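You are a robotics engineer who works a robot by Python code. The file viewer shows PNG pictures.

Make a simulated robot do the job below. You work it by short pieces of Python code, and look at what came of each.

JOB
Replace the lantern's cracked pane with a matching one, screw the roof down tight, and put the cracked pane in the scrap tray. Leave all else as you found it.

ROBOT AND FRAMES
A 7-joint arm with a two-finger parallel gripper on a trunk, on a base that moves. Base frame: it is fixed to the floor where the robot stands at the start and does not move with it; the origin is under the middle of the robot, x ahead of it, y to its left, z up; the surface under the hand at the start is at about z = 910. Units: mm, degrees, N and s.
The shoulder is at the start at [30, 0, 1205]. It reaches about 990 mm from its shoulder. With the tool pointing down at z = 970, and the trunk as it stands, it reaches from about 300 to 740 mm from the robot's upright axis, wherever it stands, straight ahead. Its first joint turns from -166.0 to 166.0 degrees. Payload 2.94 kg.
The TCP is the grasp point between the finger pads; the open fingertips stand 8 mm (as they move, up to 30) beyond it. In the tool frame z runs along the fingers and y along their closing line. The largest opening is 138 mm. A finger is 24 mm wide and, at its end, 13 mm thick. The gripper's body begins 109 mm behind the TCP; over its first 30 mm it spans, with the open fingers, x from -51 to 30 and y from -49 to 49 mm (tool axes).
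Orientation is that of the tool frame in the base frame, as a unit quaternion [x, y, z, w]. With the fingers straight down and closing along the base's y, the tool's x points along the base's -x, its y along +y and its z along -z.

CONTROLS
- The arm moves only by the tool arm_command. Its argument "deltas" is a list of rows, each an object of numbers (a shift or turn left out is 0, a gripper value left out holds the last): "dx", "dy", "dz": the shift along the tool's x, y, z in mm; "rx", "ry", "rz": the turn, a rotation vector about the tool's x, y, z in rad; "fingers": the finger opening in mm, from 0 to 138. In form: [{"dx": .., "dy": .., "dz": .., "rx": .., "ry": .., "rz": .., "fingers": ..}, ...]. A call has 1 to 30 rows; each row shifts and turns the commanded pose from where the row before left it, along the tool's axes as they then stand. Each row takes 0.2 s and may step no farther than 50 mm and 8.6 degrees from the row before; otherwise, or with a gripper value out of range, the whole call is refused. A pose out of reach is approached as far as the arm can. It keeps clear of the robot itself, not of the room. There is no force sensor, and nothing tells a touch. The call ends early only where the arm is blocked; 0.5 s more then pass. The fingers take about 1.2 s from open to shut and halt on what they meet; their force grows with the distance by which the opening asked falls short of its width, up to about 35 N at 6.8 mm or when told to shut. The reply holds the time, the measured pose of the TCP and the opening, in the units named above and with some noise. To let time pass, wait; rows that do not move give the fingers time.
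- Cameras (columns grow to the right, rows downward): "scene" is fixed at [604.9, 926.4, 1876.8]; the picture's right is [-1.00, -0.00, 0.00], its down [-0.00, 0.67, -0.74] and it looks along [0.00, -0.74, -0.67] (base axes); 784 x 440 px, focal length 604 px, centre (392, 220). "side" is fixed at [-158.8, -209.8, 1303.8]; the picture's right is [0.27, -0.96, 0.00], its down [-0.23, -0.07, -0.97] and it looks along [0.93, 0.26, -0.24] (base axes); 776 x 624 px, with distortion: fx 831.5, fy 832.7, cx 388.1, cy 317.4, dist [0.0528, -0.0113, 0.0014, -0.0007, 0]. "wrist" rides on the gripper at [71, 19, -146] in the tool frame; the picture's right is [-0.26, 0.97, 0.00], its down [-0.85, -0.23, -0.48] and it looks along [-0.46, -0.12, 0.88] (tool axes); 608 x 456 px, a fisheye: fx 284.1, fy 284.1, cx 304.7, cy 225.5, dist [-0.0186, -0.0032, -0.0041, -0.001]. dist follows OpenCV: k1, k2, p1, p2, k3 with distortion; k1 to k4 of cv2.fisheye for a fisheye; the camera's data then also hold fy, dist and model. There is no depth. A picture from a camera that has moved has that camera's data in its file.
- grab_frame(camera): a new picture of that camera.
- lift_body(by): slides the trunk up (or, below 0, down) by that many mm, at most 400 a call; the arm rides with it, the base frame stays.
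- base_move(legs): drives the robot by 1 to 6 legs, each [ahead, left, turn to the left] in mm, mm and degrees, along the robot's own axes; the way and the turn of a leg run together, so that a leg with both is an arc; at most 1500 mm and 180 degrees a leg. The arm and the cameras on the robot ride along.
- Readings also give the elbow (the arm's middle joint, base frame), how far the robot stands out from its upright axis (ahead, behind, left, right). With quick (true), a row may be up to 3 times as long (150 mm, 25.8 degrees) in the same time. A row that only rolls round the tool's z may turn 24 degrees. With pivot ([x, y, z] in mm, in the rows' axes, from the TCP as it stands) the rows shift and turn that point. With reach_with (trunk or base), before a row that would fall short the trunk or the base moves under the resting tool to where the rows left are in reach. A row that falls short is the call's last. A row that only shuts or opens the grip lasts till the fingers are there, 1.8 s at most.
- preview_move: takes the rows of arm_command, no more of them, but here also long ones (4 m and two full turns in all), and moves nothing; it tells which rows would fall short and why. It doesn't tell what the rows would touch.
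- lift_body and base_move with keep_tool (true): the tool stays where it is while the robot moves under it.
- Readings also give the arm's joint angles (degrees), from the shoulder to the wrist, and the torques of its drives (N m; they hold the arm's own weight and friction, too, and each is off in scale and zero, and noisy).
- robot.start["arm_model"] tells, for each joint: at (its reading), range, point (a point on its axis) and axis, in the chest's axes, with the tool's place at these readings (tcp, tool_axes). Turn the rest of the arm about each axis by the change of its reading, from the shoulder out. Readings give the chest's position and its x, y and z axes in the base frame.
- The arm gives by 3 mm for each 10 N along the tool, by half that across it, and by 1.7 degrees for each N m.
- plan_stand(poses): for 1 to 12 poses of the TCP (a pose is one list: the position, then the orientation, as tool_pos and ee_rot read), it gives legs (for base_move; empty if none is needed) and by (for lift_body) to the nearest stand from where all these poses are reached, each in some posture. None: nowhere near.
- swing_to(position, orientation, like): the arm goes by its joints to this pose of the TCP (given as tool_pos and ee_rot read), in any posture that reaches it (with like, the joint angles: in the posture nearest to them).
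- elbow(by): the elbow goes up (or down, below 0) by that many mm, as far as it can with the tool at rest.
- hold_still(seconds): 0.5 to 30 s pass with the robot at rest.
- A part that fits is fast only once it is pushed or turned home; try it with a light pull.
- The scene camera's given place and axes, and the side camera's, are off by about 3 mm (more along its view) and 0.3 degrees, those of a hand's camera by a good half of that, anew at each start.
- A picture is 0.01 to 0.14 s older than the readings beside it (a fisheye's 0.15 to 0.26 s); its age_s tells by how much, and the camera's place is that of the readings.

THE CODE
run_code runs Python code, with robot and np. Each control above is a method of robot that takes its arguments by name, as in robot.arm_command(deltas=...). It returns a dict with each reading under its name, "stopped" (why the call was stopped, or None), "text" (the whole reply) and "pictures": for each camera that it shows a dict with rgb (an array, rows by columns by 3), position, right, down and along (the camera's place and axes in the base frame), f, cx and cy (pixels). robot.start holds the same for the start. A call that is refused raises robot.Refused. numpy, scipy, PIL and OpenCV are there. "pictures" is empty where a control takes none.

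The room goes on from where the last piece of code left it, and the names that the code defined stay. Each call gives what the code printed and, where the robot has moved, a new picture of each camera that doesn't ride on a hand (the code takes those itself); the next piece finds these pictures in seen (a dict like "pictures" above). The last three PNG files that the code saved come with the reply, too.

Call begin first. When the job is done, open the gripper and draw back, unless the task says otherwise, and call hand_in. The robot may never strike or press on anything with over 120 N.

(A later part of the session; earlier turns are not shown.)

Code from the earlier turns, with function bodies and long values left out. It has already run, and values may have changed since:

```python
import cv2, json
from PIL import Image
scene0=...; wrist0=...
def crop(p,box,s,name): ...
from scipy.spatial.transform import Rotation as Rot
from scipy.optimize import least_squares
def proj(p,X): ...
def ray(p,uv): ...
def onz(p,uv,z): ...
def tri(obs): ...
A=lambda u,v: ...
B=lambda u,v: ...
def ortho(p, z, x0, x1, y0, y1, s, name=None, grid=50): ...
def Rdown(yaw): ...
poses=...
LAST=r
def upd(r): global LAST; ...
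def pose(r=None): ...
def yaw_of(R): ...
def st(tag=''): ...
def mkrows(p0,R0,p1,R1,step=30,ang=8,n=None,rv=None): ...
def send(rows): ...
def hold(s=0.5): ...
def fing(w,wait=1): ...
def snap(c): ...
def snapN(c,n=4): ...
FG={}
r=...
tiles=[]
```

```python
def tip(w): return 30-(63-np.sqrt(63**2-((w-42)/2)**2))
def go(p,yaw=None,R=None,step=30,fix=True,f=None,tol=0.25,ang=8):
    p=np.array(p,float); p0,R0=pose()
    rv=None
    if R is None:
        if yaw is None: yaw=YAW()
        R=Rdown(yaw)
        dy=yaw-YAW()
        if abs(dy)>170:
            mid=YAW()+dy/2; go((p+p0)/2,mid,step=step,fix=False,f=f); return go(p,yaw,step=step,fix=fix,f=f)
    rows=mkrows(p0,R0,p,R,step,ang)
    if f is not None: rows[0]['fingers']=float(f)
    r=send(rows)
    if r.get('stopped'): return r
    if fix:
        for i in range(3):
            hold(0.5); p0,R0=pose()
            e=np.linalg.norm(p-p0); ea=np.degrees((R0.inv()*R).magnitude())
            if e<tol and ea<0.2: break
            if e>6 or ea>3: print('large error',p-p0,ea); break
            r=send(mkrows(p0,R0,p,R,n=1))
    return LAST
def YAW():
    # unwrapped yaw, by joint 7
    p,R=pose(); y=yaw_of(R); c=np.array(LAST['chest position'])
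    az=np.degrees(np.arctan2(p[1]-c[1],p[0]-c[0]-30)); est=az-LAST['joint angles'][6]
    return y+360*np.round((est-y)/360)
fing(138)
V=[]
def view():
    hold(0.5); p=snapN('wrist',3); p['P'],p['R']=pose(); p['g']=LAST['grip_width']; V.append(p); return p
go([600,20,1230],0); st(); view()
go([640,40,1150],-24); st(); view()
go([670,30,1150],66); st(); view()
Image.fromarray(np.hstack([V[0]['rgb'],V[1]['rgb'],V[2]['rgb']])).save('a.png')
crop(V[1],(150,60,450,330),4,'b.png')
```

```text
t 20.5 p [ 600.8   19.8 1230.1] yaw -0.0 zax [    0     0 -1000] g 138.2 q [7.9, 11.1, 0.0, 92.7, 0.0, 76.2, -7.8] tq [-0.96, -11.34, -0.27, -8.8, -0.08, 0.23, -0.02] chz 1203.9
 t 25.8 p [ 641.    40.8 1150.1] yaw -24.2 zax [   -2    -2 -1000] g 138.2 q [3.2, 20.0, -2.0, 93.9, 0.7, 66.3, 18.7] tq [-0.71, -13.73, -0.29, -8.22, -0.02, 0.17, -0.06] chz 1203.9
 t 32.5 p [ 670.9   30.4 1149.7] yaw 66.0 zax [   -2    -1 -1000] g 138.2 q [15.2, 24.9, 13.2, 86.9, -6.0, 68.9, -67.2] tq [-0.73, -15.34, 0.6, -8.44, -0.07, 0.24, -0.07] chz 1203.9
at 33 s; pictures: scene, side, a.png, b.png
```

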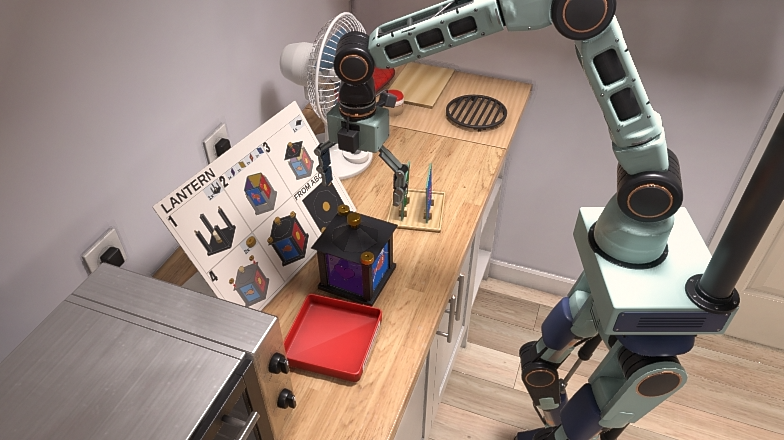

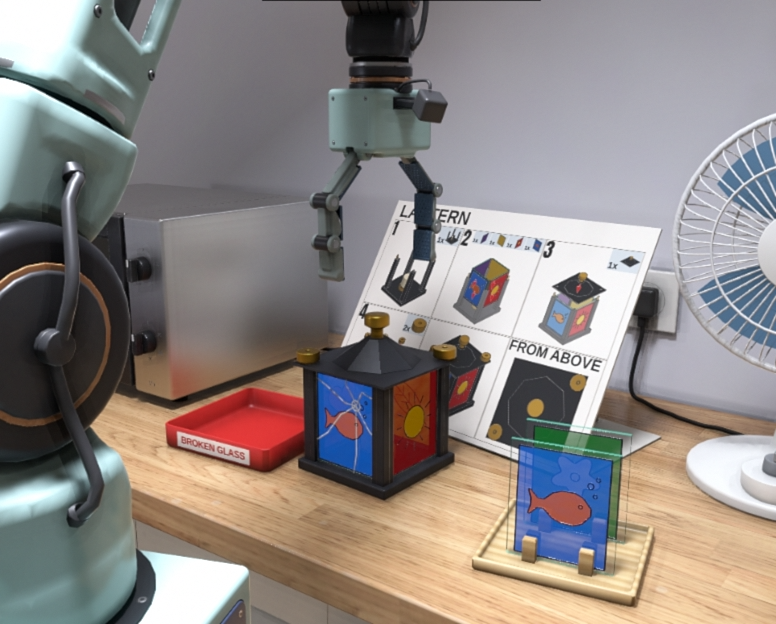

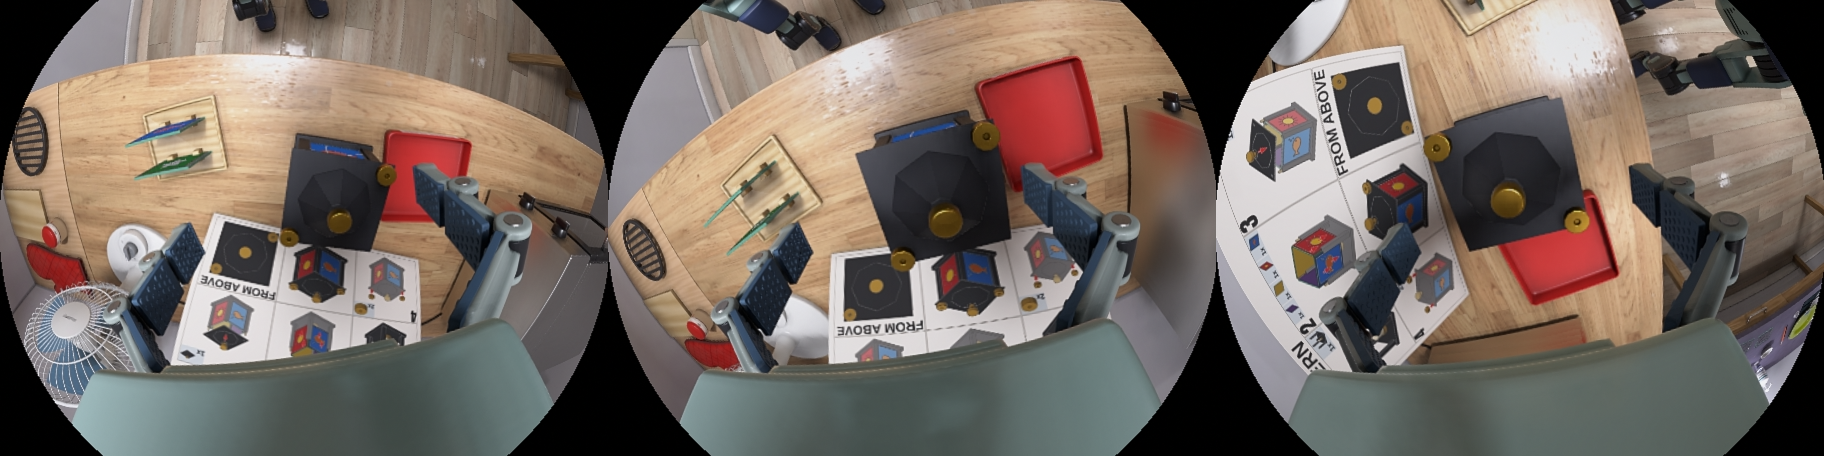

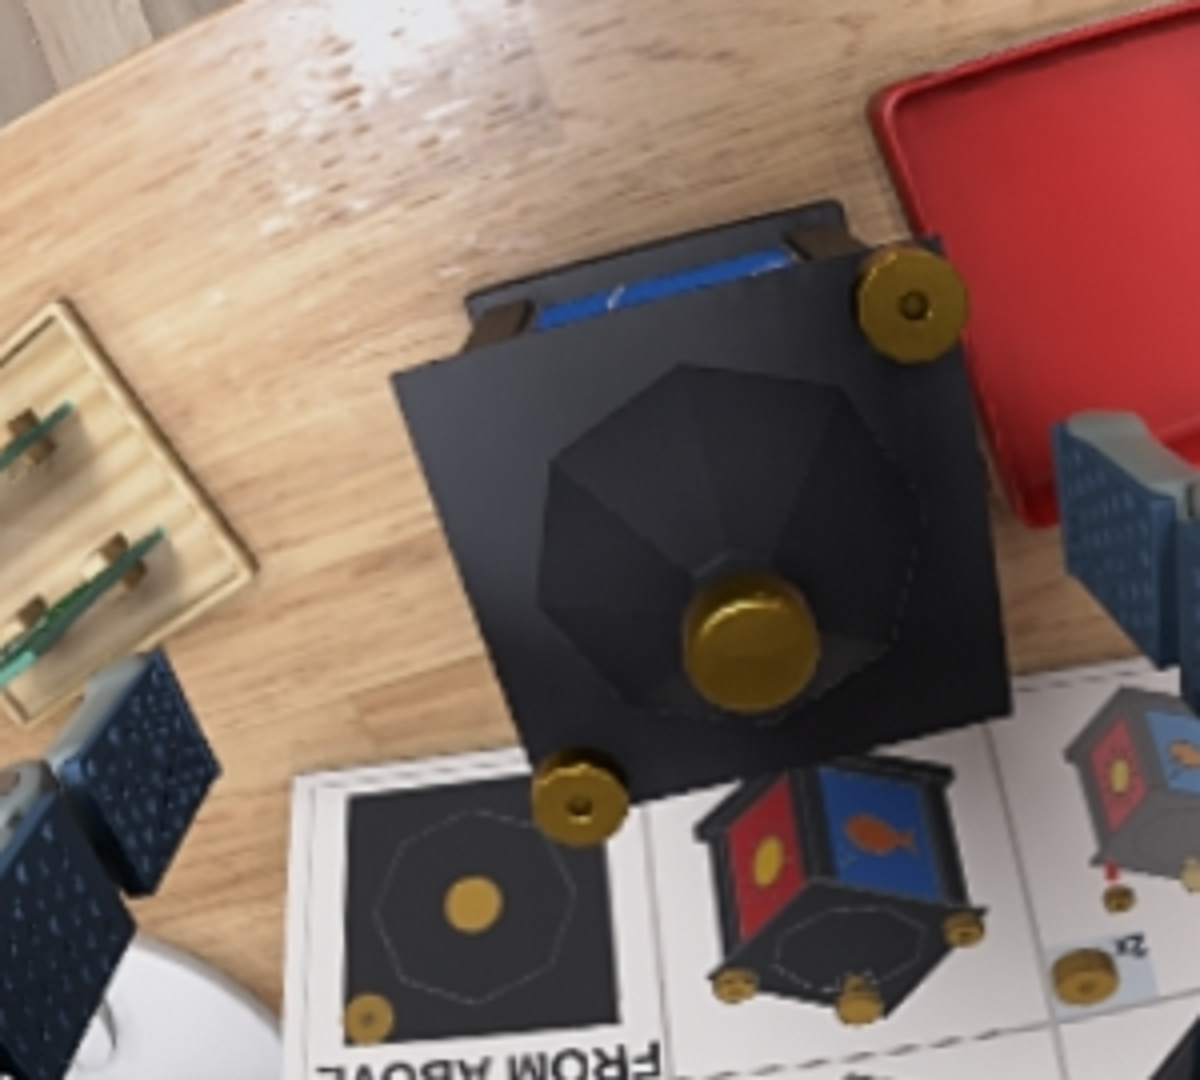

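```python
def rel(d,n=1,yawd=0,f=None):
    p0,R0=pose()
    rows=mkrows(p0,R0,p0+np.array(d,float),Rot.from_euler('z',yawd,degrees=True)*R0,n=n)
    if f is not None: rows[0]['fingers']=float(f)
    return send(rows)
st('0')
for d in [(0,0,0),(0,0,0),(-.5,0,0),(-.5,0,0),(-.5,0,0),(-.5,0,0),(-2,0,0),(2,0,0),(0,1,0),(0,1,0),(0,-1,0),(0,-1,0),(0,0,1),(0,0,1),(0,0,-1),(0,0,-1),(0,0,10),(0,0,-10)]:
    rel(d); a=pose()[0]; hold(0.5); print(d,a,pose()[0],LAST['ee_rot'],LAST['t'])
```

```text
0 t 33.0 p [ 670.9   30.4 1149.8] yaw 66.0 zax [   -2    -1 -1000] g 138.2 q [15.2, 24.9, 13.2, 86.9, -6.0, 68.9, -67.2] tq [-0.87, -14.84, 0.66, -8.36, -0.08, 0.15, -0.04] chz 1203.9
(0, 0, 0) [ 670.9   30.4 1149.7] [ 670.9   30.4 1149.7] [-0.545, 0.839, 0.0, -0.001] 33.7
(0, 0, 0) [ 670.9   30.4 1149.7] [ 670.9   30.4 1149.7] [-0.545, 0.839, 0.0, -0.001] 34.5
(-0.5, 0, 0) [ 668.6   29.8 1150. ] [ 668.7   29.7 1150. ] [-0.545, 0.839, 0.0, -0.001] 35.4
(-0.5, 0, 0) [ 668.8   29.7 1150. ] [ 668.8   29.8 1150. ] [-0.545, 0.839, 0.0, -0.001] 36.2
(-0.5, 0, 0) [ 668.6   30.  1151.1] [ 668.7   29.9 1151.1] [-0.545, 0.839, 0.0, -0.001] 37.1
(-0.5, 0, 0) [ 667.4   30.3 1150.3] [ 667.4   30.2 1150.3] [-0.545, 0.839, 0.0, -0.001] 38.1
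(-2, 0, 0) [ 665.7   30.2 1150.7] [ 665.6   30.2 1150.7] [-0.545, 0.839, 0.0, -0.001] 39.2
(2, 0, 0) [ 667.4   31.  1149.8] [ 667.3   31.  1150. ] [-0.545, 0.839, 0.0, -0.001] 40.1
(0, 1, 0) [ 667.3   31.2 1151.3] [ 667.3   31.2 1151.3] [-0.545, 0.839, 0.0, -0.001] 41.0
(0, 1, 0) [ 667.5   32.  1150.1] [ 667.5   32.  1150.1] [-0.545, 0.839, 0.0, -0.001] 41.9
(0, -1, 0) [ 667.6   30.9 1151.5] [ 667.6   30.9 1151.5] [-0.545, 0.839, 0.0, -0.001] 42.9
(0, -1, 0) [ 667.5   30.7 1150.3] [ 667.6   30.7 1150.3] [-0.545, 0.839, 0.0, -0.001] 43.9
(0, 0, 1) [ 667.2   30.6 1151. ] [ 667.3   30.6 1151. ] [-0.545, 0.839, 0.0, -0.001] 44.8
(0, 0, 1) [ 667.4   29.5 1152.9] [ 667.4   29.5 1152.9] [-0.545, 0.839, 0.0, -0.001] 45.7
(0, 0, -1) [ 667.2   29.6 1151.2] [ 667.2   29.6 1151.2] [-0.545, 0.839, 0.0, -0.001] 46.7
(0, 0, -1) [ 669.    31.3 1150.3] [ 668.9   31.3 1150.3] [-0.545, 0.839, 0.0, -0.001] 47.7
(0, 0, 10) [ 667.8   31.4 1161.2] [ 667.8   31.4 1160.8] [-0.545, 0.839, 0.0, -0.001] 48.8
(0, 0, -10) [ 666.6   30.3 1150.3] [ 666.6   30.4 1150.8] [-0.545, 0.839, 0.0, -0.001] 49.8
at 50 s; pictures: scene, side
```

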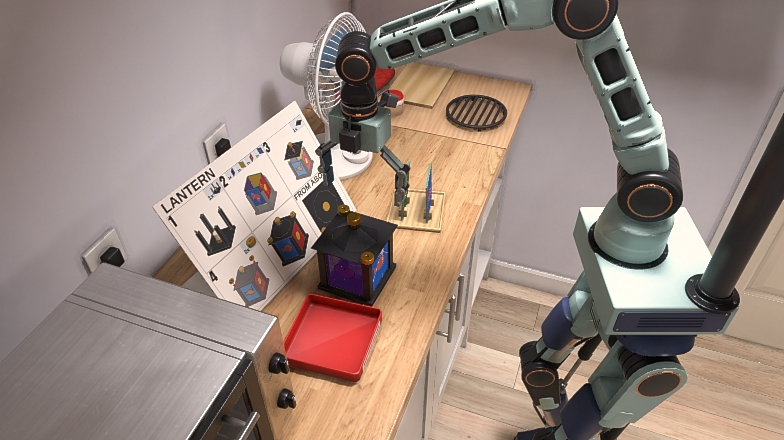

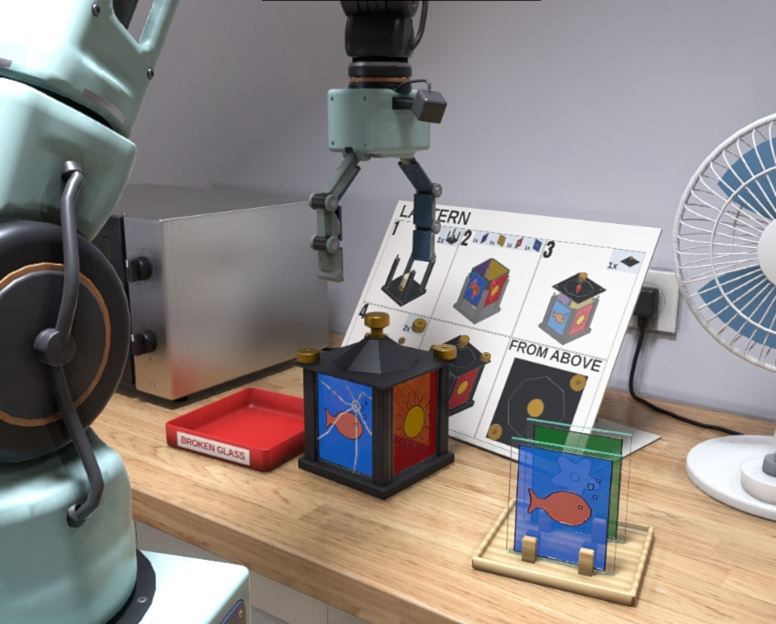

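```python
T=[]
for d in [(0,0,0),(.2,0,0),(-.2,0,0),(.5,0,0),(-.5,0,0),(0,.5,0),(0,-.5,0),(0,0,.5),(0,0,-.5),(0.02,0,0),(-0.02,0,0)]:
    rel(d); hold(0.6); p=snapN('wrist',3); p['P'],p['R']=pose(); T.append(p)
def shift(a,b):
    a=cv2.cvtColor(a,cv2.COLOR_RGB2GRAY).astype(np.float32); b=cv2.cvtColor(b,cv2.COLOR_RGB2GRAY).astype(np.float32)
    M=np.eye(2,3,dtype=np.float32)
    cc,M=cv2.findTransformECC(a,b,M,cv2.MOTION_TRANSLATION,(3,100,1e-6),None,3)
    return M[:,2],cc
o0=ortho(T[0],1045,620,750,-50,130,3,grid=0)
for p in T:
    q=dict(T[0]); q['rgb']=p['rgb']
    o=ortho(q,1045,620,750,-50,130,3,grid=0); s,cc=shift(o0,o)
    print('read',p['P']-T[0]['P'],'cam',p['position']-T[0]['position'],'image says',np.array([s[1],s[0]])/3,round(cc,4),np.round(p['along'],4).tolist())
```

```text
read [0. 0. 0.] cam [0. 0. 0.] image says [0. 0.] 1.0 [0.2973, 0.3686, -0.8808]
read [-0.1  0.   0. ] cam [ 0.   0.  -0.1] image says [-0.01  0.01] 0.9999 [0.2973, 0.3686, -0.8808]
read [-0.1  0.   0. ] cam [ 0.   0.  -0.1] image says [-0.02  0.  ] 0.9999 [0.2972, 0.3686, -0.8808]
read [-0.1  0.   0. ] cam [ 0.   0.  -0.1] image says [-0.01  0.  ] 0.9999 [0.2973, 0.3686, -0.8808]
read [0. 0. 0.] cam [ 0.   0.  -0.1] image says [-0.    0.02] 0.9999 [0.2973, 0.3686, -0.8808]
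read [ 0.9  0.6 -0.6] cam [ 0.5  1.9 -0.9] image says [-0.02  0.84] 0.9978 [0.2997, 0.3677, -0.8803]
read [ 0.6 -0.3 -0.5] cam [ 0.6 -1.6 -1.5] image says [-0.03 -0.01] 0.9998 [0.2986, 0.3688, -0.8803]
read [2.4 0.1 1.4] cam [-0.1 -0.4  0.3] image says [0.17 0.14] 0.9955 [0.2993, 0.3704, -0.8794]
read [ 1.  -0.9  0. ] cam [ 0.2 -0.8 -1.2] image says [-0.07 -0.01] 0.9995 [0.2981, 0.3695, -0.8801]
read [ 1.  -0.9  0. ] cam [ 0.2 -0.8 -1.1] image says [-0.03 -0.01] 0.9998 [0.2982, 0.3695, -0.8801]
read [ 1.  -0.9  0. ] cam [ 0.2 -0.8 -1.1] image says [-0.02 -0.02] 0.9997 [0.2982, 0.3695, -0.8801]
at 60 s; pictures: scene, side
```

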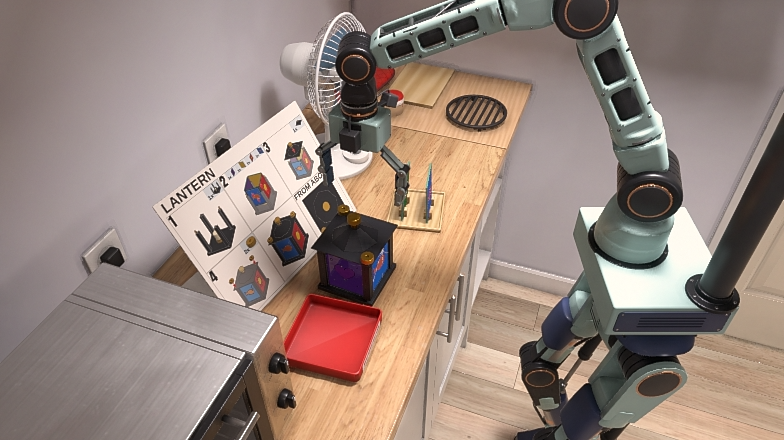

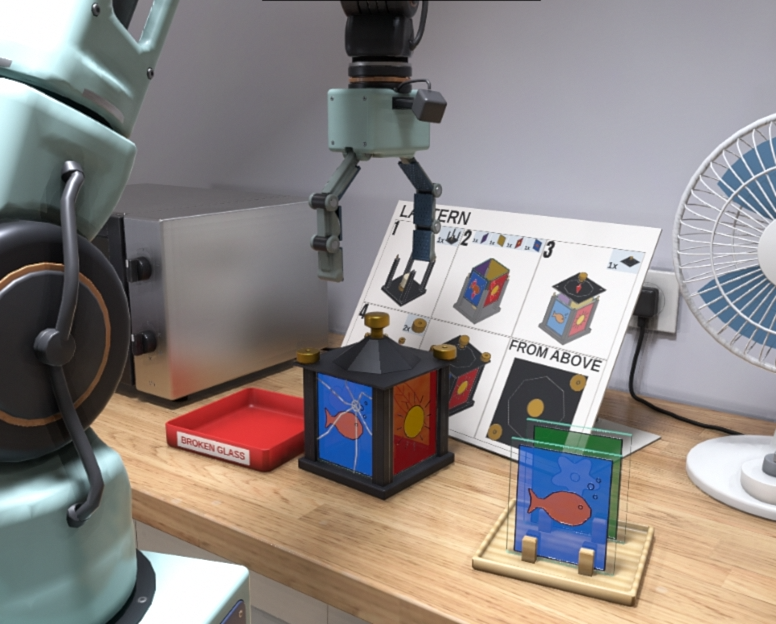

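```python
CP=np.array([667.3,30.6,1150.6]); CR=Rot.from_quat(LAST['ee_rot']); CY=66.0
LOG=[]
def integ(rows,P,R):
    for w in rows:
        P=P+R.apply([w.get('dx',0),w.get('dy',0),w.get('dz',0)]); R=R*Rot.from_rotvec([w.get('rx',0),w.get('ry',0),w.get('rz',0)])
    return P,R
def send(rows,log=True):
    global CP,CR
    for i in range(0,len(rows),30):
        ch=rows[i:i+30]
        r=upd(robot.arm_command(deltas=ch))
        CP,CR=integ(ch,CP,CR)
        p,R=pose()
        if r.get('stopped') or 'short' in r['text'] or np.linalg.norm(p-CP)>8:
            print('!!',r['text'],'\nCMD',CP); raise RuntimeError('move did not end as commanded')
    if log and any(abs(w.get(k,0))>0 for w in rows for k in ['dx','dy','dz','rz']): LOG.append((CP.copy(),CR,)+pose())
    return r
def YAW():
    y=yaw_of(CR); c=np.array(LAST['chest position'])
    az=np.degrees(np.arctan2(CP[1]-c[1],CP[0]-c[0]-30)); est=az-LAST['joint angles'][6]
    return y+360*np.round((est-y)/360)
def go(p,yaw=None,R=None,step=30,f=None,ang=8,log=True):
    p=np.array(p,float)
    if R is None:
        if yaw is None: yaw=YAW()
        R=Rdown(yaw); dy=yaw-YAW()
        if abs(dy)>170:
            go((p+CP)/2,YAW()+dy/2,step=step,f=f,log=log); return go(p,yaw,step=step,f=f,log=log)
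    rows=mkrows(CP,CR,p,R,step,ang)
    if f is not None: rows[0]['fingers']=float(f)
    return send(rows,log)
def rel(d,step=30,f=None,log=False): return go(CP+np.array(d,float),R=CR,step=step,f=f,log=log)
def st(tag=''):
    p,R=pose()
    print(tag,'t',LAST['t'],'cmd',CP,'yaw %.1f'%YAW(),'err',p-CP,'rerr',np.degrees((R*CR.inv()).as_rotvec()),'g',LAST['grip_width'],'q',LAST['joint angles'],'tq',LAST['joint torques'],'chz',LAST['chest position'][2])
def view(n=3):
    hold(0.5); p=snapN('wrist',n); p['P'],p['R']=pose(); p['g']=LAST['grip_width']; p['CP']=CP.copy(); p['CR']=CR; V.append(p); return p
V=[]
for p,y in [((670,30,1150),66),((680,40,1170),110),((660,60,1170),150),((660,40,1170),20),((640,40,1150),-24),((660,60,1160),-70),((660,40,1150),-114),((640,60,1200),-160),((600,60,1200),-90),((560,0,1150),-24),((520,-120,1130),-8),((520,-170,1130),80),((540,-60,1200),40)]:
    go(p,y); view(); st()
def sheet(ims,cols,name,s=1):
    ims=[cv2.resize(i,None,fx=s,fy=s,interpolation=cv2.INTER_CUBIC) if s!=1 else i for i in ims]
    while len(ims)%cols: ims.append(ims[0]*0)
    Image.fromarray(np.vstack([np.hstack(ims[i:i+cols]) for i in range(0,len(ims),cols)])).save(name)
sheet([v['rgb'] for v in V],4,'a.png',0.75)
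```

```text
t 61.7 cmd [ 670.   30. 1150.] yaw 66.0 err [ 0.5 -0.1 -0.7] rerr [-0.06  0.1   0.01] g 138.2 q [15.2, 24.9, 13.1, 87.1, -5.9, 68.8, -67.2] tq [-0.87, -15.15, 0.58, -8.16, -0.06, 0.17, -0.07] chz 1203.9
 t 63.8 cmd [ 680.   40. 1170.] yaw 110.0 err [-0.1 -0.9 -1.5] rerr [ 0.12 -0.23  0.11] g 138.2 q [19.8, 26.2, 21.6, 83.0, -9.7, 72.6, -107.5] tq [-0.92, -15.1, 1.22, -8.2, -0.08, 0.11, -0.04] chz 1203.9
 t 65.8 cmd [ 660.   60. 1170.] yaw 150.0 err [-0.1 -0.7 -2. ] rerr [-0.06 -0.22 -0.02] g 138.2 q [24.5, 23.7, 29.7, 88.3, -12.2, 70.9, -142.9] tq [-0.95, -13.47, 1.52, -8.48, -0.06, 0.12, -0.02] chz 1203.9
 t 70.2 cmd [ 660.   40. 1170.] yaw 20.0 err [-0.5 -0.1  0.3] rerr [ 0.25 -0.07  0.15] g 138.2 q [9.3, 21.8, 6.0, 87.8, -2.2, 70.5, -23.0] tq [-0.84, -14.38, 0.14, -8.34, -0.05, 0.14, -0.09] chz 1203.9
 t 72.2 cmd [ 640.   40. 1150.] yaw -24.0 err [0.3 1.1 0.6] rerr [ 0.06 -0.25 -0.01] g 138.2 q [3.8, 19.5, -1.4, 94.4, 0.6, 65.8, 18.7] tq [-0.78, -13.41, -0.19, -8.37, -0.06, 0.16, -0.1] chz 1203.9
 t 74.3 cmd [ 660.   60. 1160.] yaw -70.0 err [-0.4  1.   0.9] rerr [ 0.09 -0.07 -0.05] g 138.2 q [-4.0, 22.2, -8.5, 89.0, 3.6, 69.0, 65.0] tq [-0.84, -14.73, -0.7, -8.28, -0.03, 0.09, -0.1] chz 1203.9
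 t 76.3 cmd [ 660.   40. 1150.] yaw -114.0 err [ 1.2 -0.1  0. ] rerr [ 0.12 -0.19  0.17] g 138.2 q [-7.9, 23.4, -16.8, 89.8, 7.3, 67.7, 103.5] tq [-0.83, -14.79, -1.15, -8.26, -0.04, 0.09, -0.11] chz 1203.9
 t 78.5 cmd [ 640.   60. 1200.] yaw -160.0 err [-0.6 -1.3 -0.9] rerr [ 0.17 -0.32  0.28] g 138.2 q [-16.9, 18.5, -24.9, 89.3, 8.1, 73.6, 150.6] tq [-0.77, -12.49, -1.36, -8.6, -0.03, 0.11, -0.09] chz 1203.9
 t 81.2 cmd [ 600.   60. 1200.] yaw -90.0 err [-0.1  0.8 -0.1] rerr [ 0.24 -0.08  0.16] g 138.2 q [-10.8, 11.4, -15.7, 97.7, 3.4, 71.2, 84.1] tq [-0.79, -10.91, -0.67, -8.56, -0.03, 0.13, -0.02] chz 1203.9
 t 83.9 cmd [ 560.   -0. 1150.] yaw -24.0 err [0.2 0.3 0.1] rerr [ 0.2  -0.16  0.1 ] g 138.2 q [0.1, 8.8, -12.3, 109.4, 2.3, 61.9, 10.6] tq [-1.12, -10.07, -0.53, -8.2, -0.05, 0.15, -0.02] chz 1203.9
 t 85.8 cmd [ 520. -120. 1130.] yaw -8.0 err [ 0.5  0.4 -0.3] rerr [-0.02 -0.23 -0.02] g 138.2 q [13.3, 10.9, -17.3, 110.7, 3.9, 58.8, -24.3] tq [-1.06, -10.9, -0.67, -7.69, -0.1, 0.14, 0.0] chz 1203.9
 t 88.9 cmd [ 520. -170. 1130.] yaw 80.0 err [ 1.1  0.9 -1. ] rerr [ 0.26  0.22 -0.14] g 138.2 q [27.8, 14.7, -7.9, 105.1, 2.5, 60.6, -116.6] tq [-1.03, -12.26, -0.64, -7.99, -0.07, 0.13, -0.01] chz 1203.9
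 t 91.2 cmd [ 540.  -60. 1200.] yaw 40.0 err [ 0.3  0.6 -1.3] rerr [ 0.01 -0.36 -0.01] g 138.2 q [14.4, 5.6, -6.2, 104.6, 0.7, 69.6, -60.8] tq [-0.86, -9.58, -0.43, -8.41, -0.09, 0.11, -0.08] chz 1203.9
at 91 s; pictures: scene, side, a.png
```

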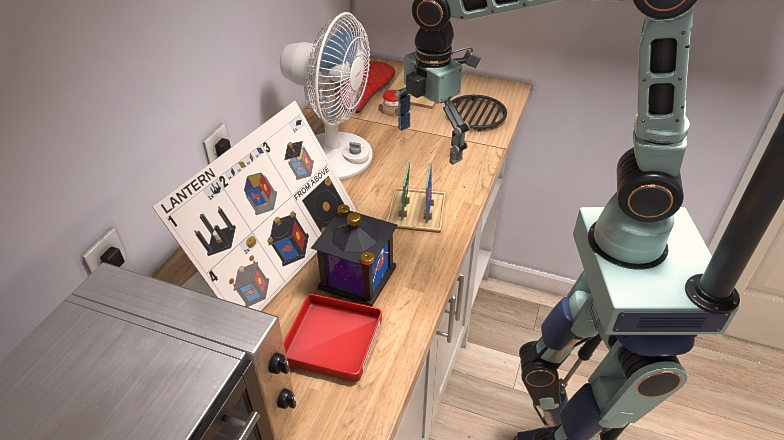

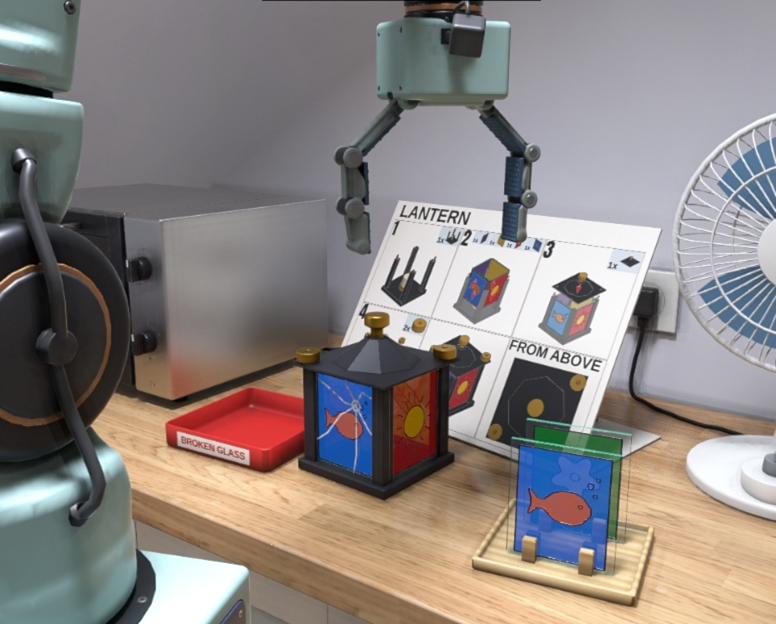

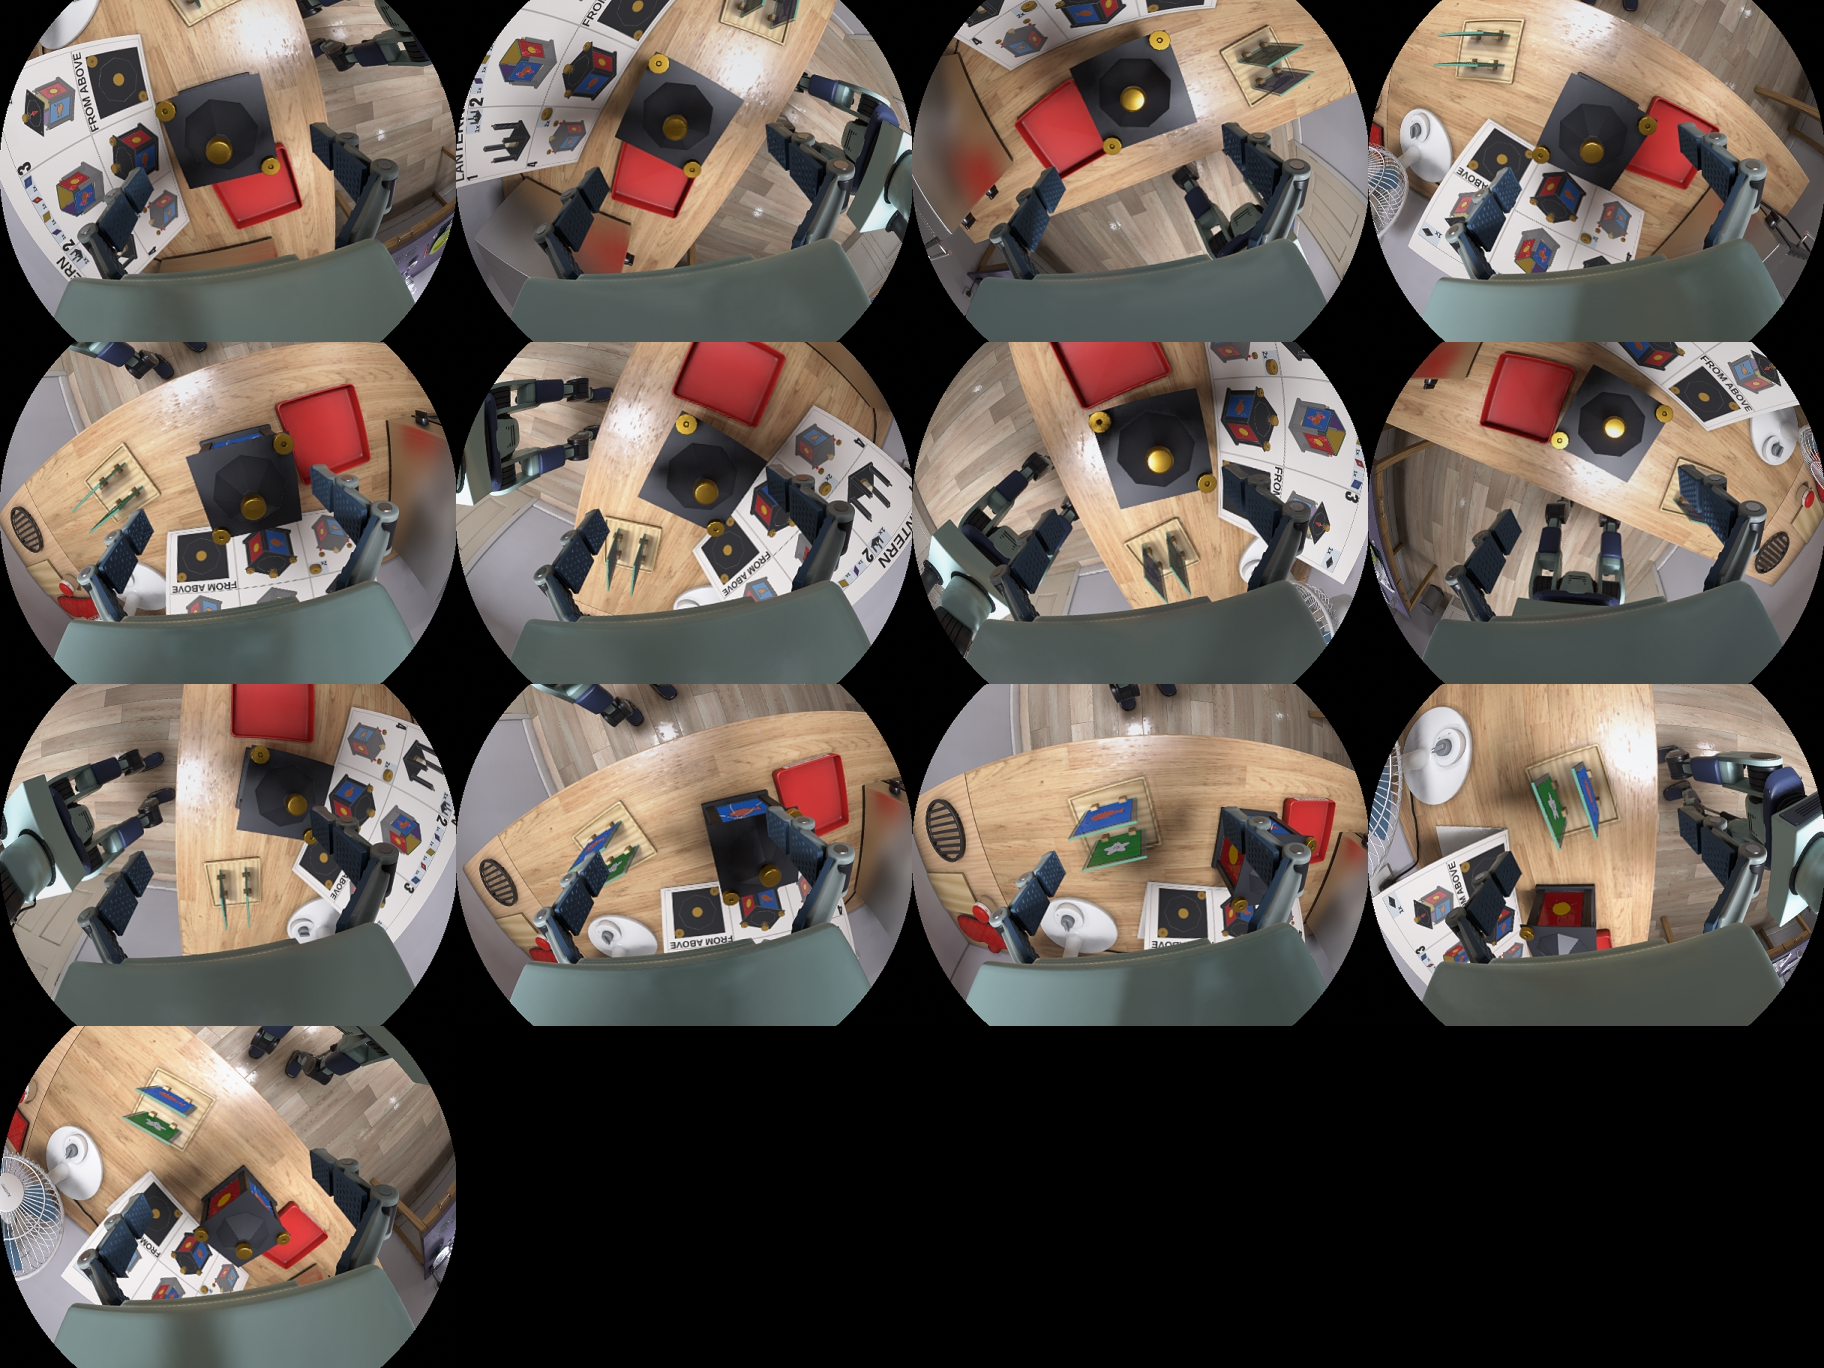

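```python
def fitoffset(L):
    c=np.mean([l[0] for l in L],0)
    def res(x):
        Rr=Rot.from_rotvec(x[3:]); o=[]
        for P,R,p,r_ in L:
            o+=list((Rr.apply(P-c)+c+x[:3]-p)/0.7); o+=list(np.degrees((Rr*R*r_.inv()).as_rotvec())/0.12)
        return np.array(o)
    s=least_squares(res,np.zeros(6),x_scale=[1,1,1,.002,.002,.002]); return c,s.x,s.fun.reshape(-1,6).std(0)
c,x,sd=fitoffset(LOG); print(len(LOG),x[:3],np.degrees(x[3:]),sd)
Rr=Rot.from_rotvec(x[3:]); fx=lambda P:Rr.apply(P-c)+c+x[:3]
CP=fx(CP); CR=Rr*CR
LOG=[(fx(a),Rr*b,p,r_) for a,b,p,r_ in LOG]
for v in V: v['CP']=fx(v['CP']); v['CR']=Rr*v['CR']
# nominal extrinsic
ts=[];Rs=[]
for v in V:
    ts.append(v['CR'].inv().apply(v['position']-v['CP'])); Rs.append((v['CR'].inv()*Rot.from_matrix(np.stack([v['right'],v['down'],v['along']],1))).as_quat())
ET0=np.mean(ts,0); ER0=Rot.from_quat(Rs).mean(); print(ET0,np.std(ts,0),ER0.as_matrix().T)
ET=ET0.copy(); ER=ER0
def setcam(v,P,R,et=None,er=None):
    et=ET if et is None else et; er=ER if er is None else er
    q=dict(v); M=(R*er).as_matrix(); q['position']=P+R.apply(et); q['right'],q['down'],q['along']=M[:,0],M[:,1],M[:,2]; return q
def wc(v): return setcam(v,v['CP'],v['CR'])
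# gripper mask
S=np.std([v['rgb'].astype(np.float32) for v in V],0).mean(2)
mask=np.ones((456,608),np.uint8)
for poly in [[(0,456),(60,360),(100,300),(150,245),(190,215),(212,255),(165,340),(170,358),(300,355),(440,320),(440,260),(410,200),(410,155),(480,170),(540,215),(520,310),(608,380),(608,456)]]:
    cv2.fillPoly(mask,[np.array(poly)],0)
yy,xx=np.mgrid[:456,:608]; mask[np.hypot(xx-304.7,yy-225.5)>285]=0
def planeimg(p,O,U,W,nu,nv,s):
    a,b=np.meshgrid((np.arange(int(nu*s)))/s,(np.arange(int(nv*s)))/s)
    X=O+a.reshape(-1,1)*U+b.reshape(-1,1)*W
    uv=proj(p,X).reshape(a.shape+(2,)).astype(np.float32)
    return cv2.remap(p['rgb'],uv[...,0],uv[...,1],cv2.INTER_CUBIC),uv
sU=np.array([-208.4,-362.9,0]); sU/=np.linalg.norm(sU)
sO=np.array([1033.8,111.3,1175]); sB=np.array([706,-181,912])-np.array([825.4,-251.5,1174.3]); sB-=sU*(sB@sU); sW=sB/np.linalg.norm(sB)
planes=[(np.array([850,350,910.]),np.array([0,-1,0.]),np.array([-1,0,0.]),800,500,1.0),(sO,sU,sW,420,300,1.5)]
sift=cv2.SIFT_create(contrastThreshold=0.012)
def feats(p,pl,m=None):
    im,uv=planeimg(p,*pl); g=cv2.cvtColor(im,cv2.COLOR_RGB2GRAY)
    if m is None: m=np.ones(p['rgb'].shape[:2],np.uint8)
    mm=cv2.remap(m,uv[...,0],uv[...,1],cv2.INTER_NEAREST); mm=cv2.erode(mm,np.ones((15,15),np.uint8))
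    return g,mm
W=[wc(v) for v in V]
ims=[[feats(w,pl,mask) for w in W] for pl in planes]
sheet([cv2.cvtColor(g*m,cv2.COLOR_GRAY2RGB) for g,m in ims[1]],4,'a.png',0.7)
sheet([cv2.cvtColor(g*m,cv2.COLOR_GRAY2RGB) for g,m in ims[0]],4,'b.png',0.55)
```

```text
13 [ 0.15  0.08 -0.49] [ 0.11 -0.18  0.07] [0.67 1.06 1.14 1.11 1.45 1.64]
[  70.93   19.12 -145.41] [0.53 1.04 0.56] [[-0.26  0.96 -0.  ]
 [-0.85 -0.23 -0.48]
 [-0.46 -0.12  0.88]]
at 91 s; pictures: a.png, b.png
```

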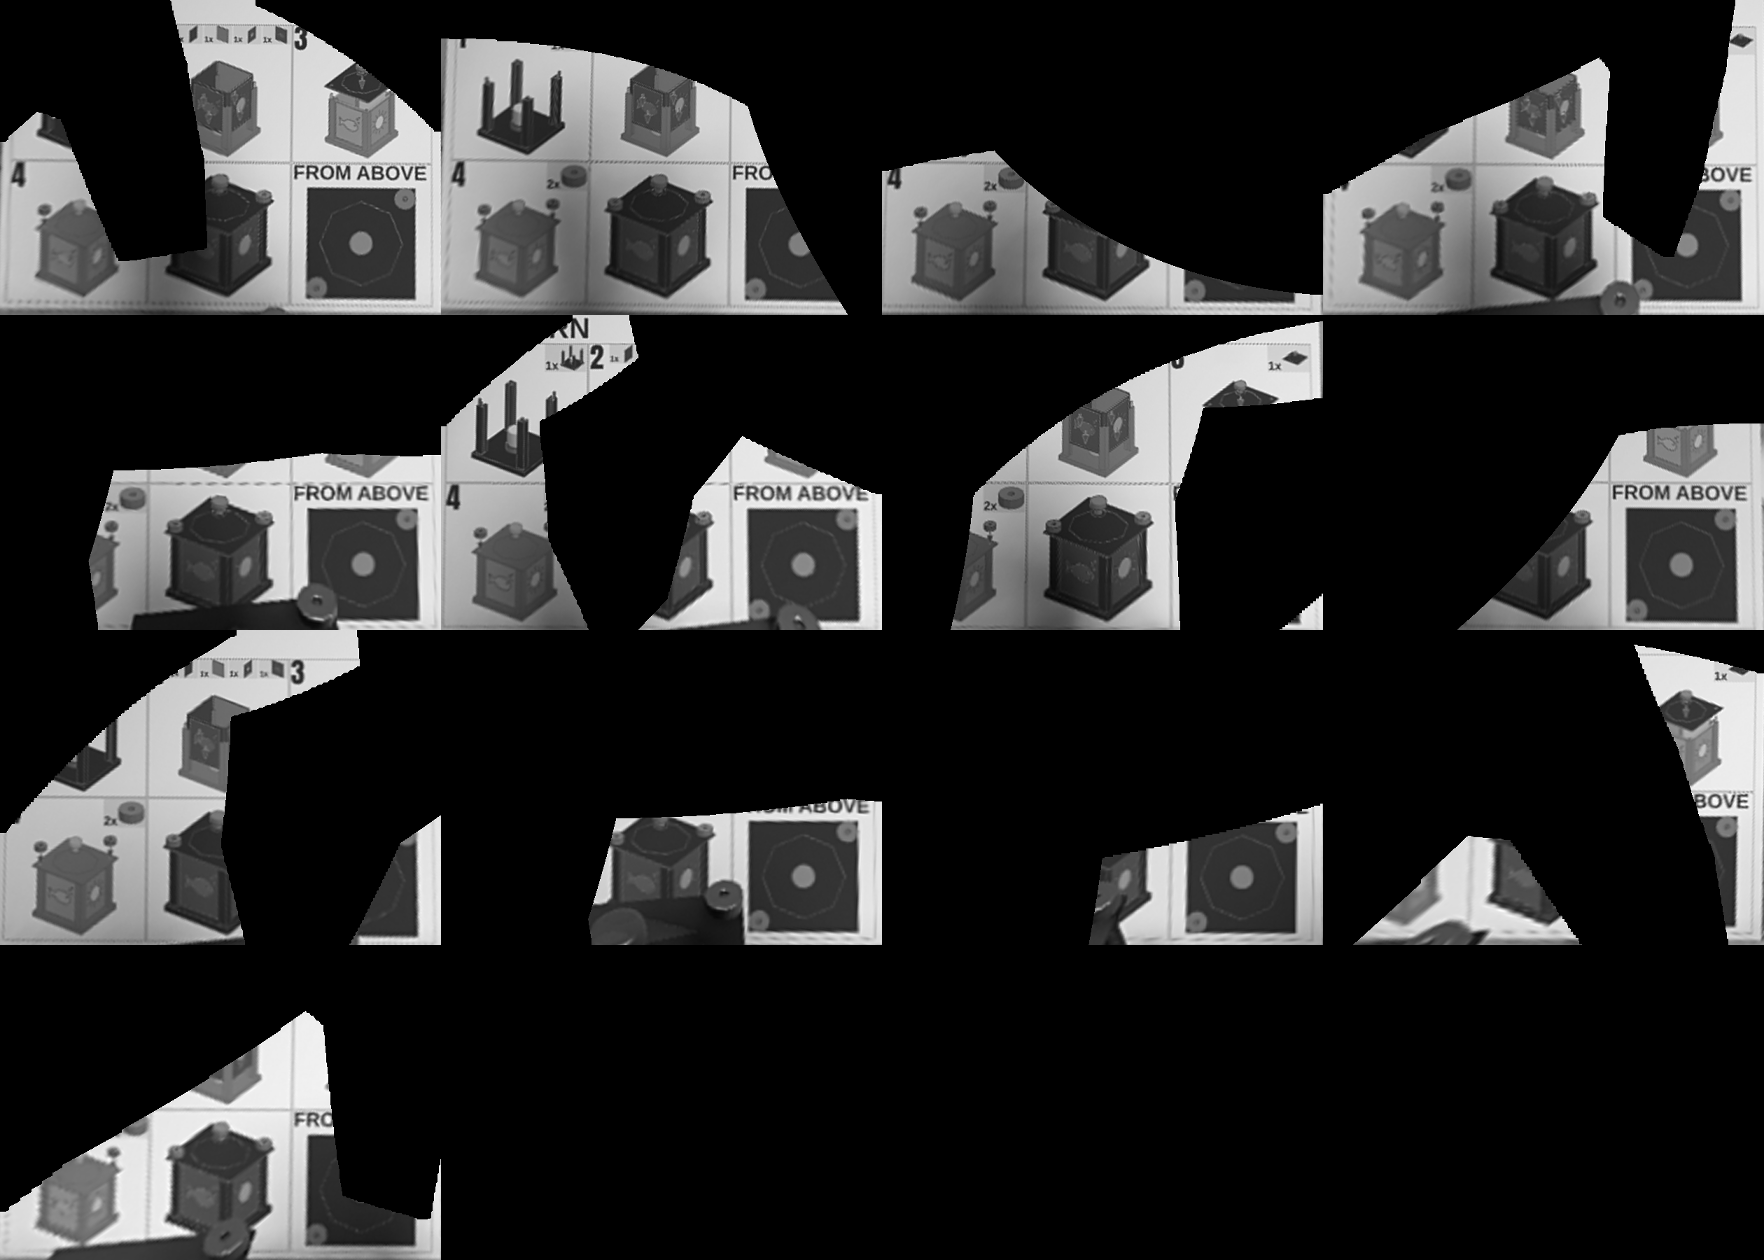

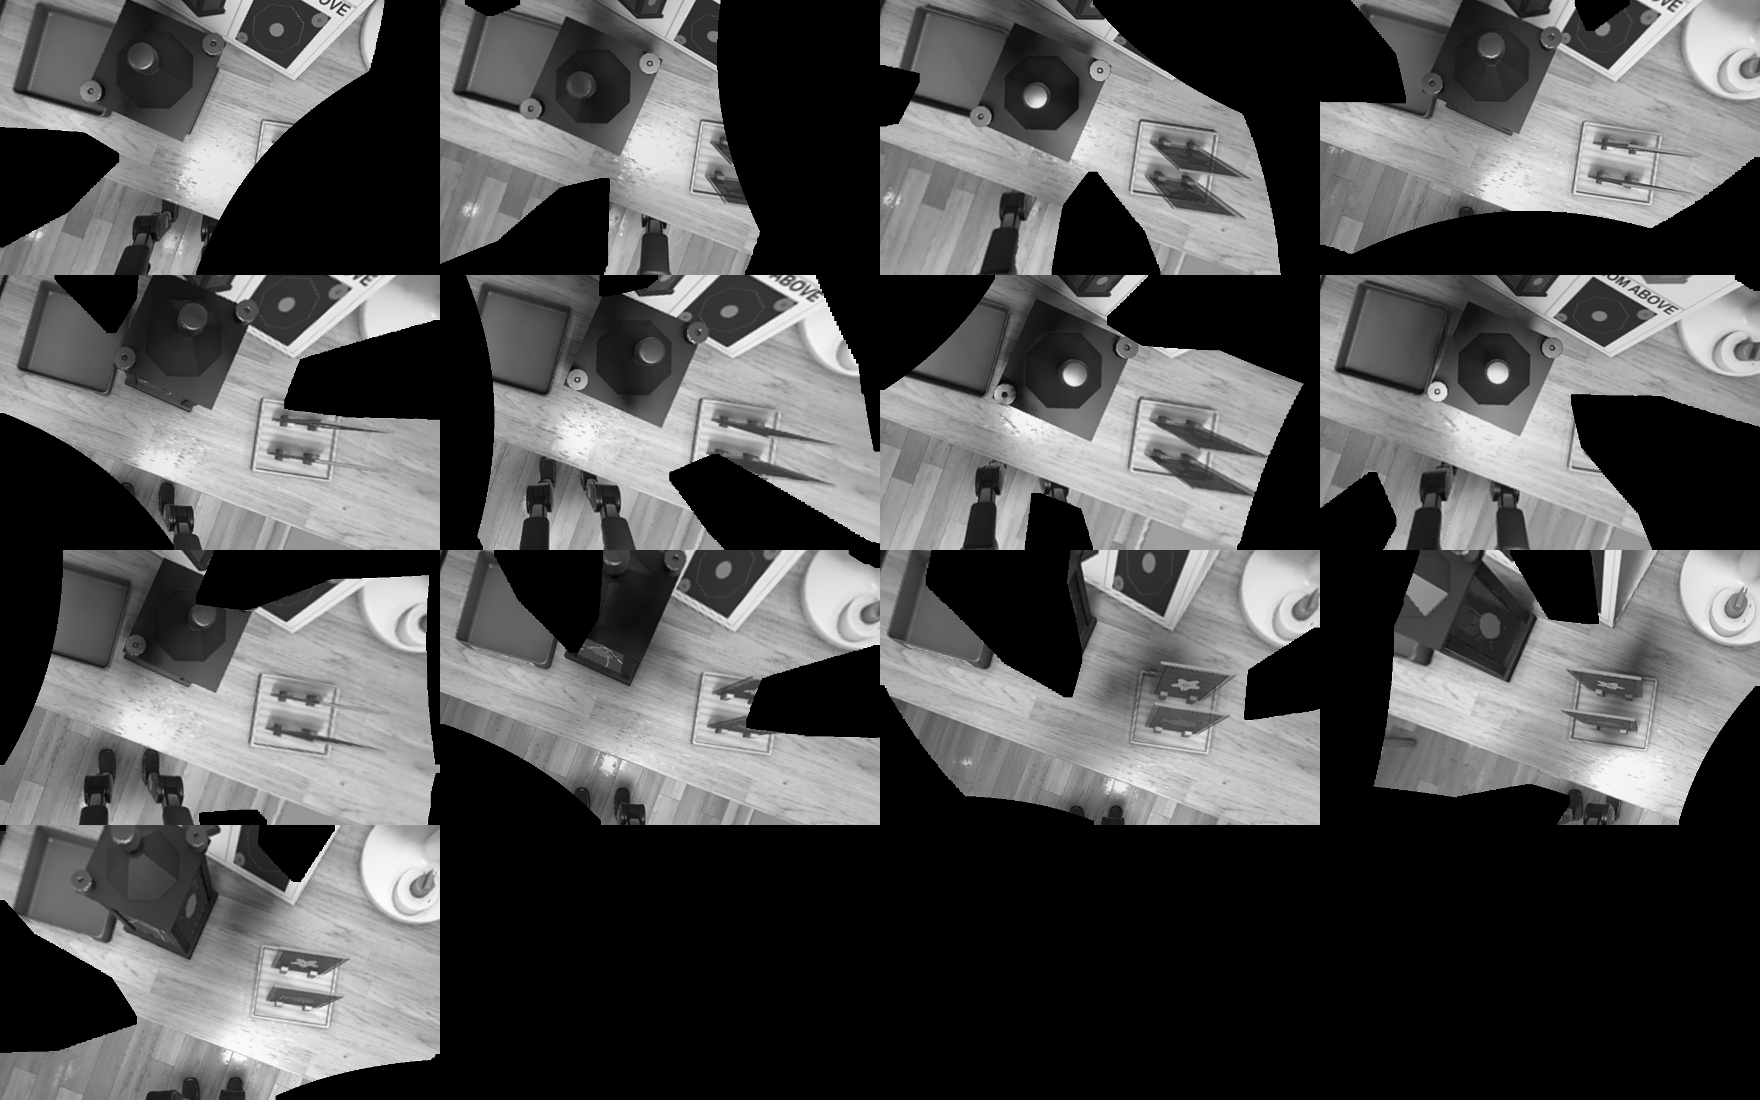

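```python
def camray(p,uv):
    q=dict(p); q['right'],q['down'],q['along']=np.eye(3); return np.array([ray(q,u) for u in uv])
def hp(g):
    g=g.astype(np.float32); return cv2.GaussianBlur(g,(0,0),1.0)-cv2.GaussianBlur(g,(0,0),6)
def match(a,ma,b,mb,h=18,R=9,stepp=22,th=0.8):
    out=[]; H,Wd=a.shape
    for y in range(h+R,H-h-R,stepp):
        for x in range(h+R,Wd-h-R,stepp):
            if ma[y-h:y+h+1,x-h:x+h+1].min()==0 or mb[y-h-R:y+h+R+1,x-h-R:x+h+R+1].min()==0: continue
            t=a[y-h:y+h+1,x-h:x+h+1]
            if t.std()<0.8: continue
            m=cv2.matchTemplate(b[y-h-R:y+h+R+1,x-h-R:x+h+R+1],t,cv2.TM_CCOEFF_NORMED)
            j,i=np.unravel_index(m.argmax(),m.shape)
            if m[j,i]<th or min(i,j)==0 or max(i,j)==2*R: continue
            hxx=m[j,i-1]+m[j,i+1]-2*m[j,i]; hyy=m[j-1,i]+m[j+1,i]-2*m[j,i]; hxy=(m[j+1,i+1]+m[j-1,i-1]-m[j+1,i-1]-m[j-1,i+1])/4
            Hh=-np.array([[hxx,hxy],[hxy,hyy]]); ev=np.linalg.eigvalsh(Hh)
            if ev[0]<0.025: continue
            d=np.linalg.solve(Hh,[(m[j,i+1]-m[j,i-1])/2,(m[j+1,i]-m[j-1,i])/2])
            if np.abs(d).max()>1: continue
            out.append((x,y,x+i-R+d[0],y+j-R+d[1]))
    return np.array(out).reshape(-1,4)
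sideN=snapN('side',4); sceneN=snapN('scene',4)
cams=W+[sideN,sceneN]; nW=len(W)
# table mask
O,U,Wv,nu,nv,s=planes[0]; a,b=np.meshgrid(np.arange(nu),np.arange(nv)); X=O[0]-b; Y=O[1]-a
tm=((X>470+0.365*Y)&(X<700+0.4*Y)&~((X>485)&(Y<-90)&(Y>-260))&~((X>590)&(Y>-50))).astype(np.uint8)
M=[]
for k,pl in enumerate(planes):
    F=[feats(cm,pl,mask if i<nW else None) for i,cm in enumerate(cams)]
    F=[(hp(g),m*(tm if k==0 else 1)) for g,m in F]
    O,U,Wv,nu,nv,s=pl
    for i in range(len(cams)):
        for j in range(i+1,len(cams)):
            o=match(*F[i],*F[j],th=0.75 if k==0 else 0.88)
            if len(o)<2: continue
            Xi=O+o[:,0:1]/s*U+o[:,1:2]/s*Wv; Xj=O+o[:,2:3]/s*U+o[:,3:4]/s*Wv
            M.append((k,i,j,camray(cams[i],proj(cams[i],Xi)),camray(cams[j],proj(cams[j],Xj))))
print([(k,sum(len(m[3]) for m in M if m[0]==k)) for k in (0,1)],[sum(len(m[3]) for m in M if i in m[1:3]) for i in range(len(cams))])
sN=np.cross(sU,sW); sC=sO+210*sU+200*sW
def unpack(x):
    et=ET0+x[0:3]; er=ER0*Rot.from_rotvec(np.radians(x[3:6])); C=[]
    for i in range(len(cams)):
        d=x[10+6*i:16+6*i]
        if i<nW:
            R=Rot.from_rotvec(np.radians(d[3:]))*V[i]['CR']; P=V[i]['CP']+d[:3]
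            C.append((P+R.apply(et),(R*er).as_matrix()))
        else:
            cm=cams[i]; R=Rot.from_rotvec(np.radians(d[3:]))*Rot.from_matrix(np.stack([cm['right'],cm['down'],cm['along']],1))
            C.append((cm['position']+d[:3],R.as_matrix()))
    n=sN+x[8]*sU/100+x[9]*sW/100; n/=np.linalg.norm(n)
    return et,er,C,[(np.array([0,0,1.]),910+x[6]),(n,n@sC+x[7])]
def resid(x,parts=False):
    et,er,C,PL=unpack(x); o=[]
    for k,i,j,ri,rj in M:
        n,d=PL[k]; di=ri@C[i][1].T; Xi=C[i][0]+di*((d-n@C[i][0])/(di@n))[:,None]
        q=(Xi-C[j][0])@C[j][1]; q/=np.linalg.norm(q,axis=1)[:,None]
        o.append(((q-rj)[:,:3]*284/0.5).ravel())
    o=np.concatenate(o)
    pri=[x[0:3]/2.5,x[3:6]/0.3]
    for i in range(len(cams)):
        d=x[10+6*i:16+6*i]; pri+=[d[:3]/(0.4 if i<nW else 4),d[3:]/(0.08 if i<nW else 0.4)]
    o=np.sign(o)*np.sqrt(np.log1p(o*o))
    if parts: return o
    return np.concatenate([o]+pri)
x0=np.zeros(10+6*len(cams)); sol=least_squares(resid,x0,max_nfev=30); x=sol.x
print('rms',resid(x0,1).std(),resid(x,1).std()); print('ext',x[:6],'planes',x[6:10]); print(x[10:].reshape(-1,6))
cov=np.linalg.inv(sol.jac.T@sol.jac); print(np.sqrt(np.diag(cov))[:10])
```

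```text
[(0, 654), (1, 1578)] [302, 318, 203, 382, 455, 288, 290, 246, 342, 297, 225, 149, 315, 402, 250]
rms 1.1559495116648246 0.15715425338509234
ext [-2.37  1.76  1.72 -0.    0.17 -0.04] planes [-0.14 -2.48  0.37  3.52]
[[-0.15  0.23 -0.08 -0.13  0.15  0.05]
 [ 0.05 -0.11  0.55 -0.03  0.01  0.14]
 [ 0.13 -0.21 -0.29  0.06 -0.1  -0.08]
 [-0.28  0.27  0.29  0.06  0.04 -0.  ]
 [ 0.33 -0.41  0.67 -0.05 -0.09 -0.16]
 [-0.3   0.    0.08 -0.01  0.04 -0.17]
 [ 0.01 -0.07 -0.36  0.01  0.    0.1 ]
 [ 0.28 -0.11 -0.3  -0.03 -0.    0.18]
 [-0.08  0.08 -0.2   0.05  0.01  0.16]
 [-0.24  0.24 -0.17  0.02  0.06 -0.01]
 [ 0.08 -0.34 -0.16 -0.1  -0.09 -0.08]
 [ 0.08  0.39 -0.47  0.18  0.12 -0.07]
 [ 0.11 -0.    0.39 -0.07 -0.08 -0.06]
 [-0.88  0.58  0.65 -0.22 -0.04 -0.09]
 [-0.14  2.19  3.37 -0.07 -0.32  0.03]]
[0.23 0.23 1.94 0.03 0.05 0.07 2.05 1.14 0.15 0.14]
at 91 s; pictures: none, as the robot has not moved
```

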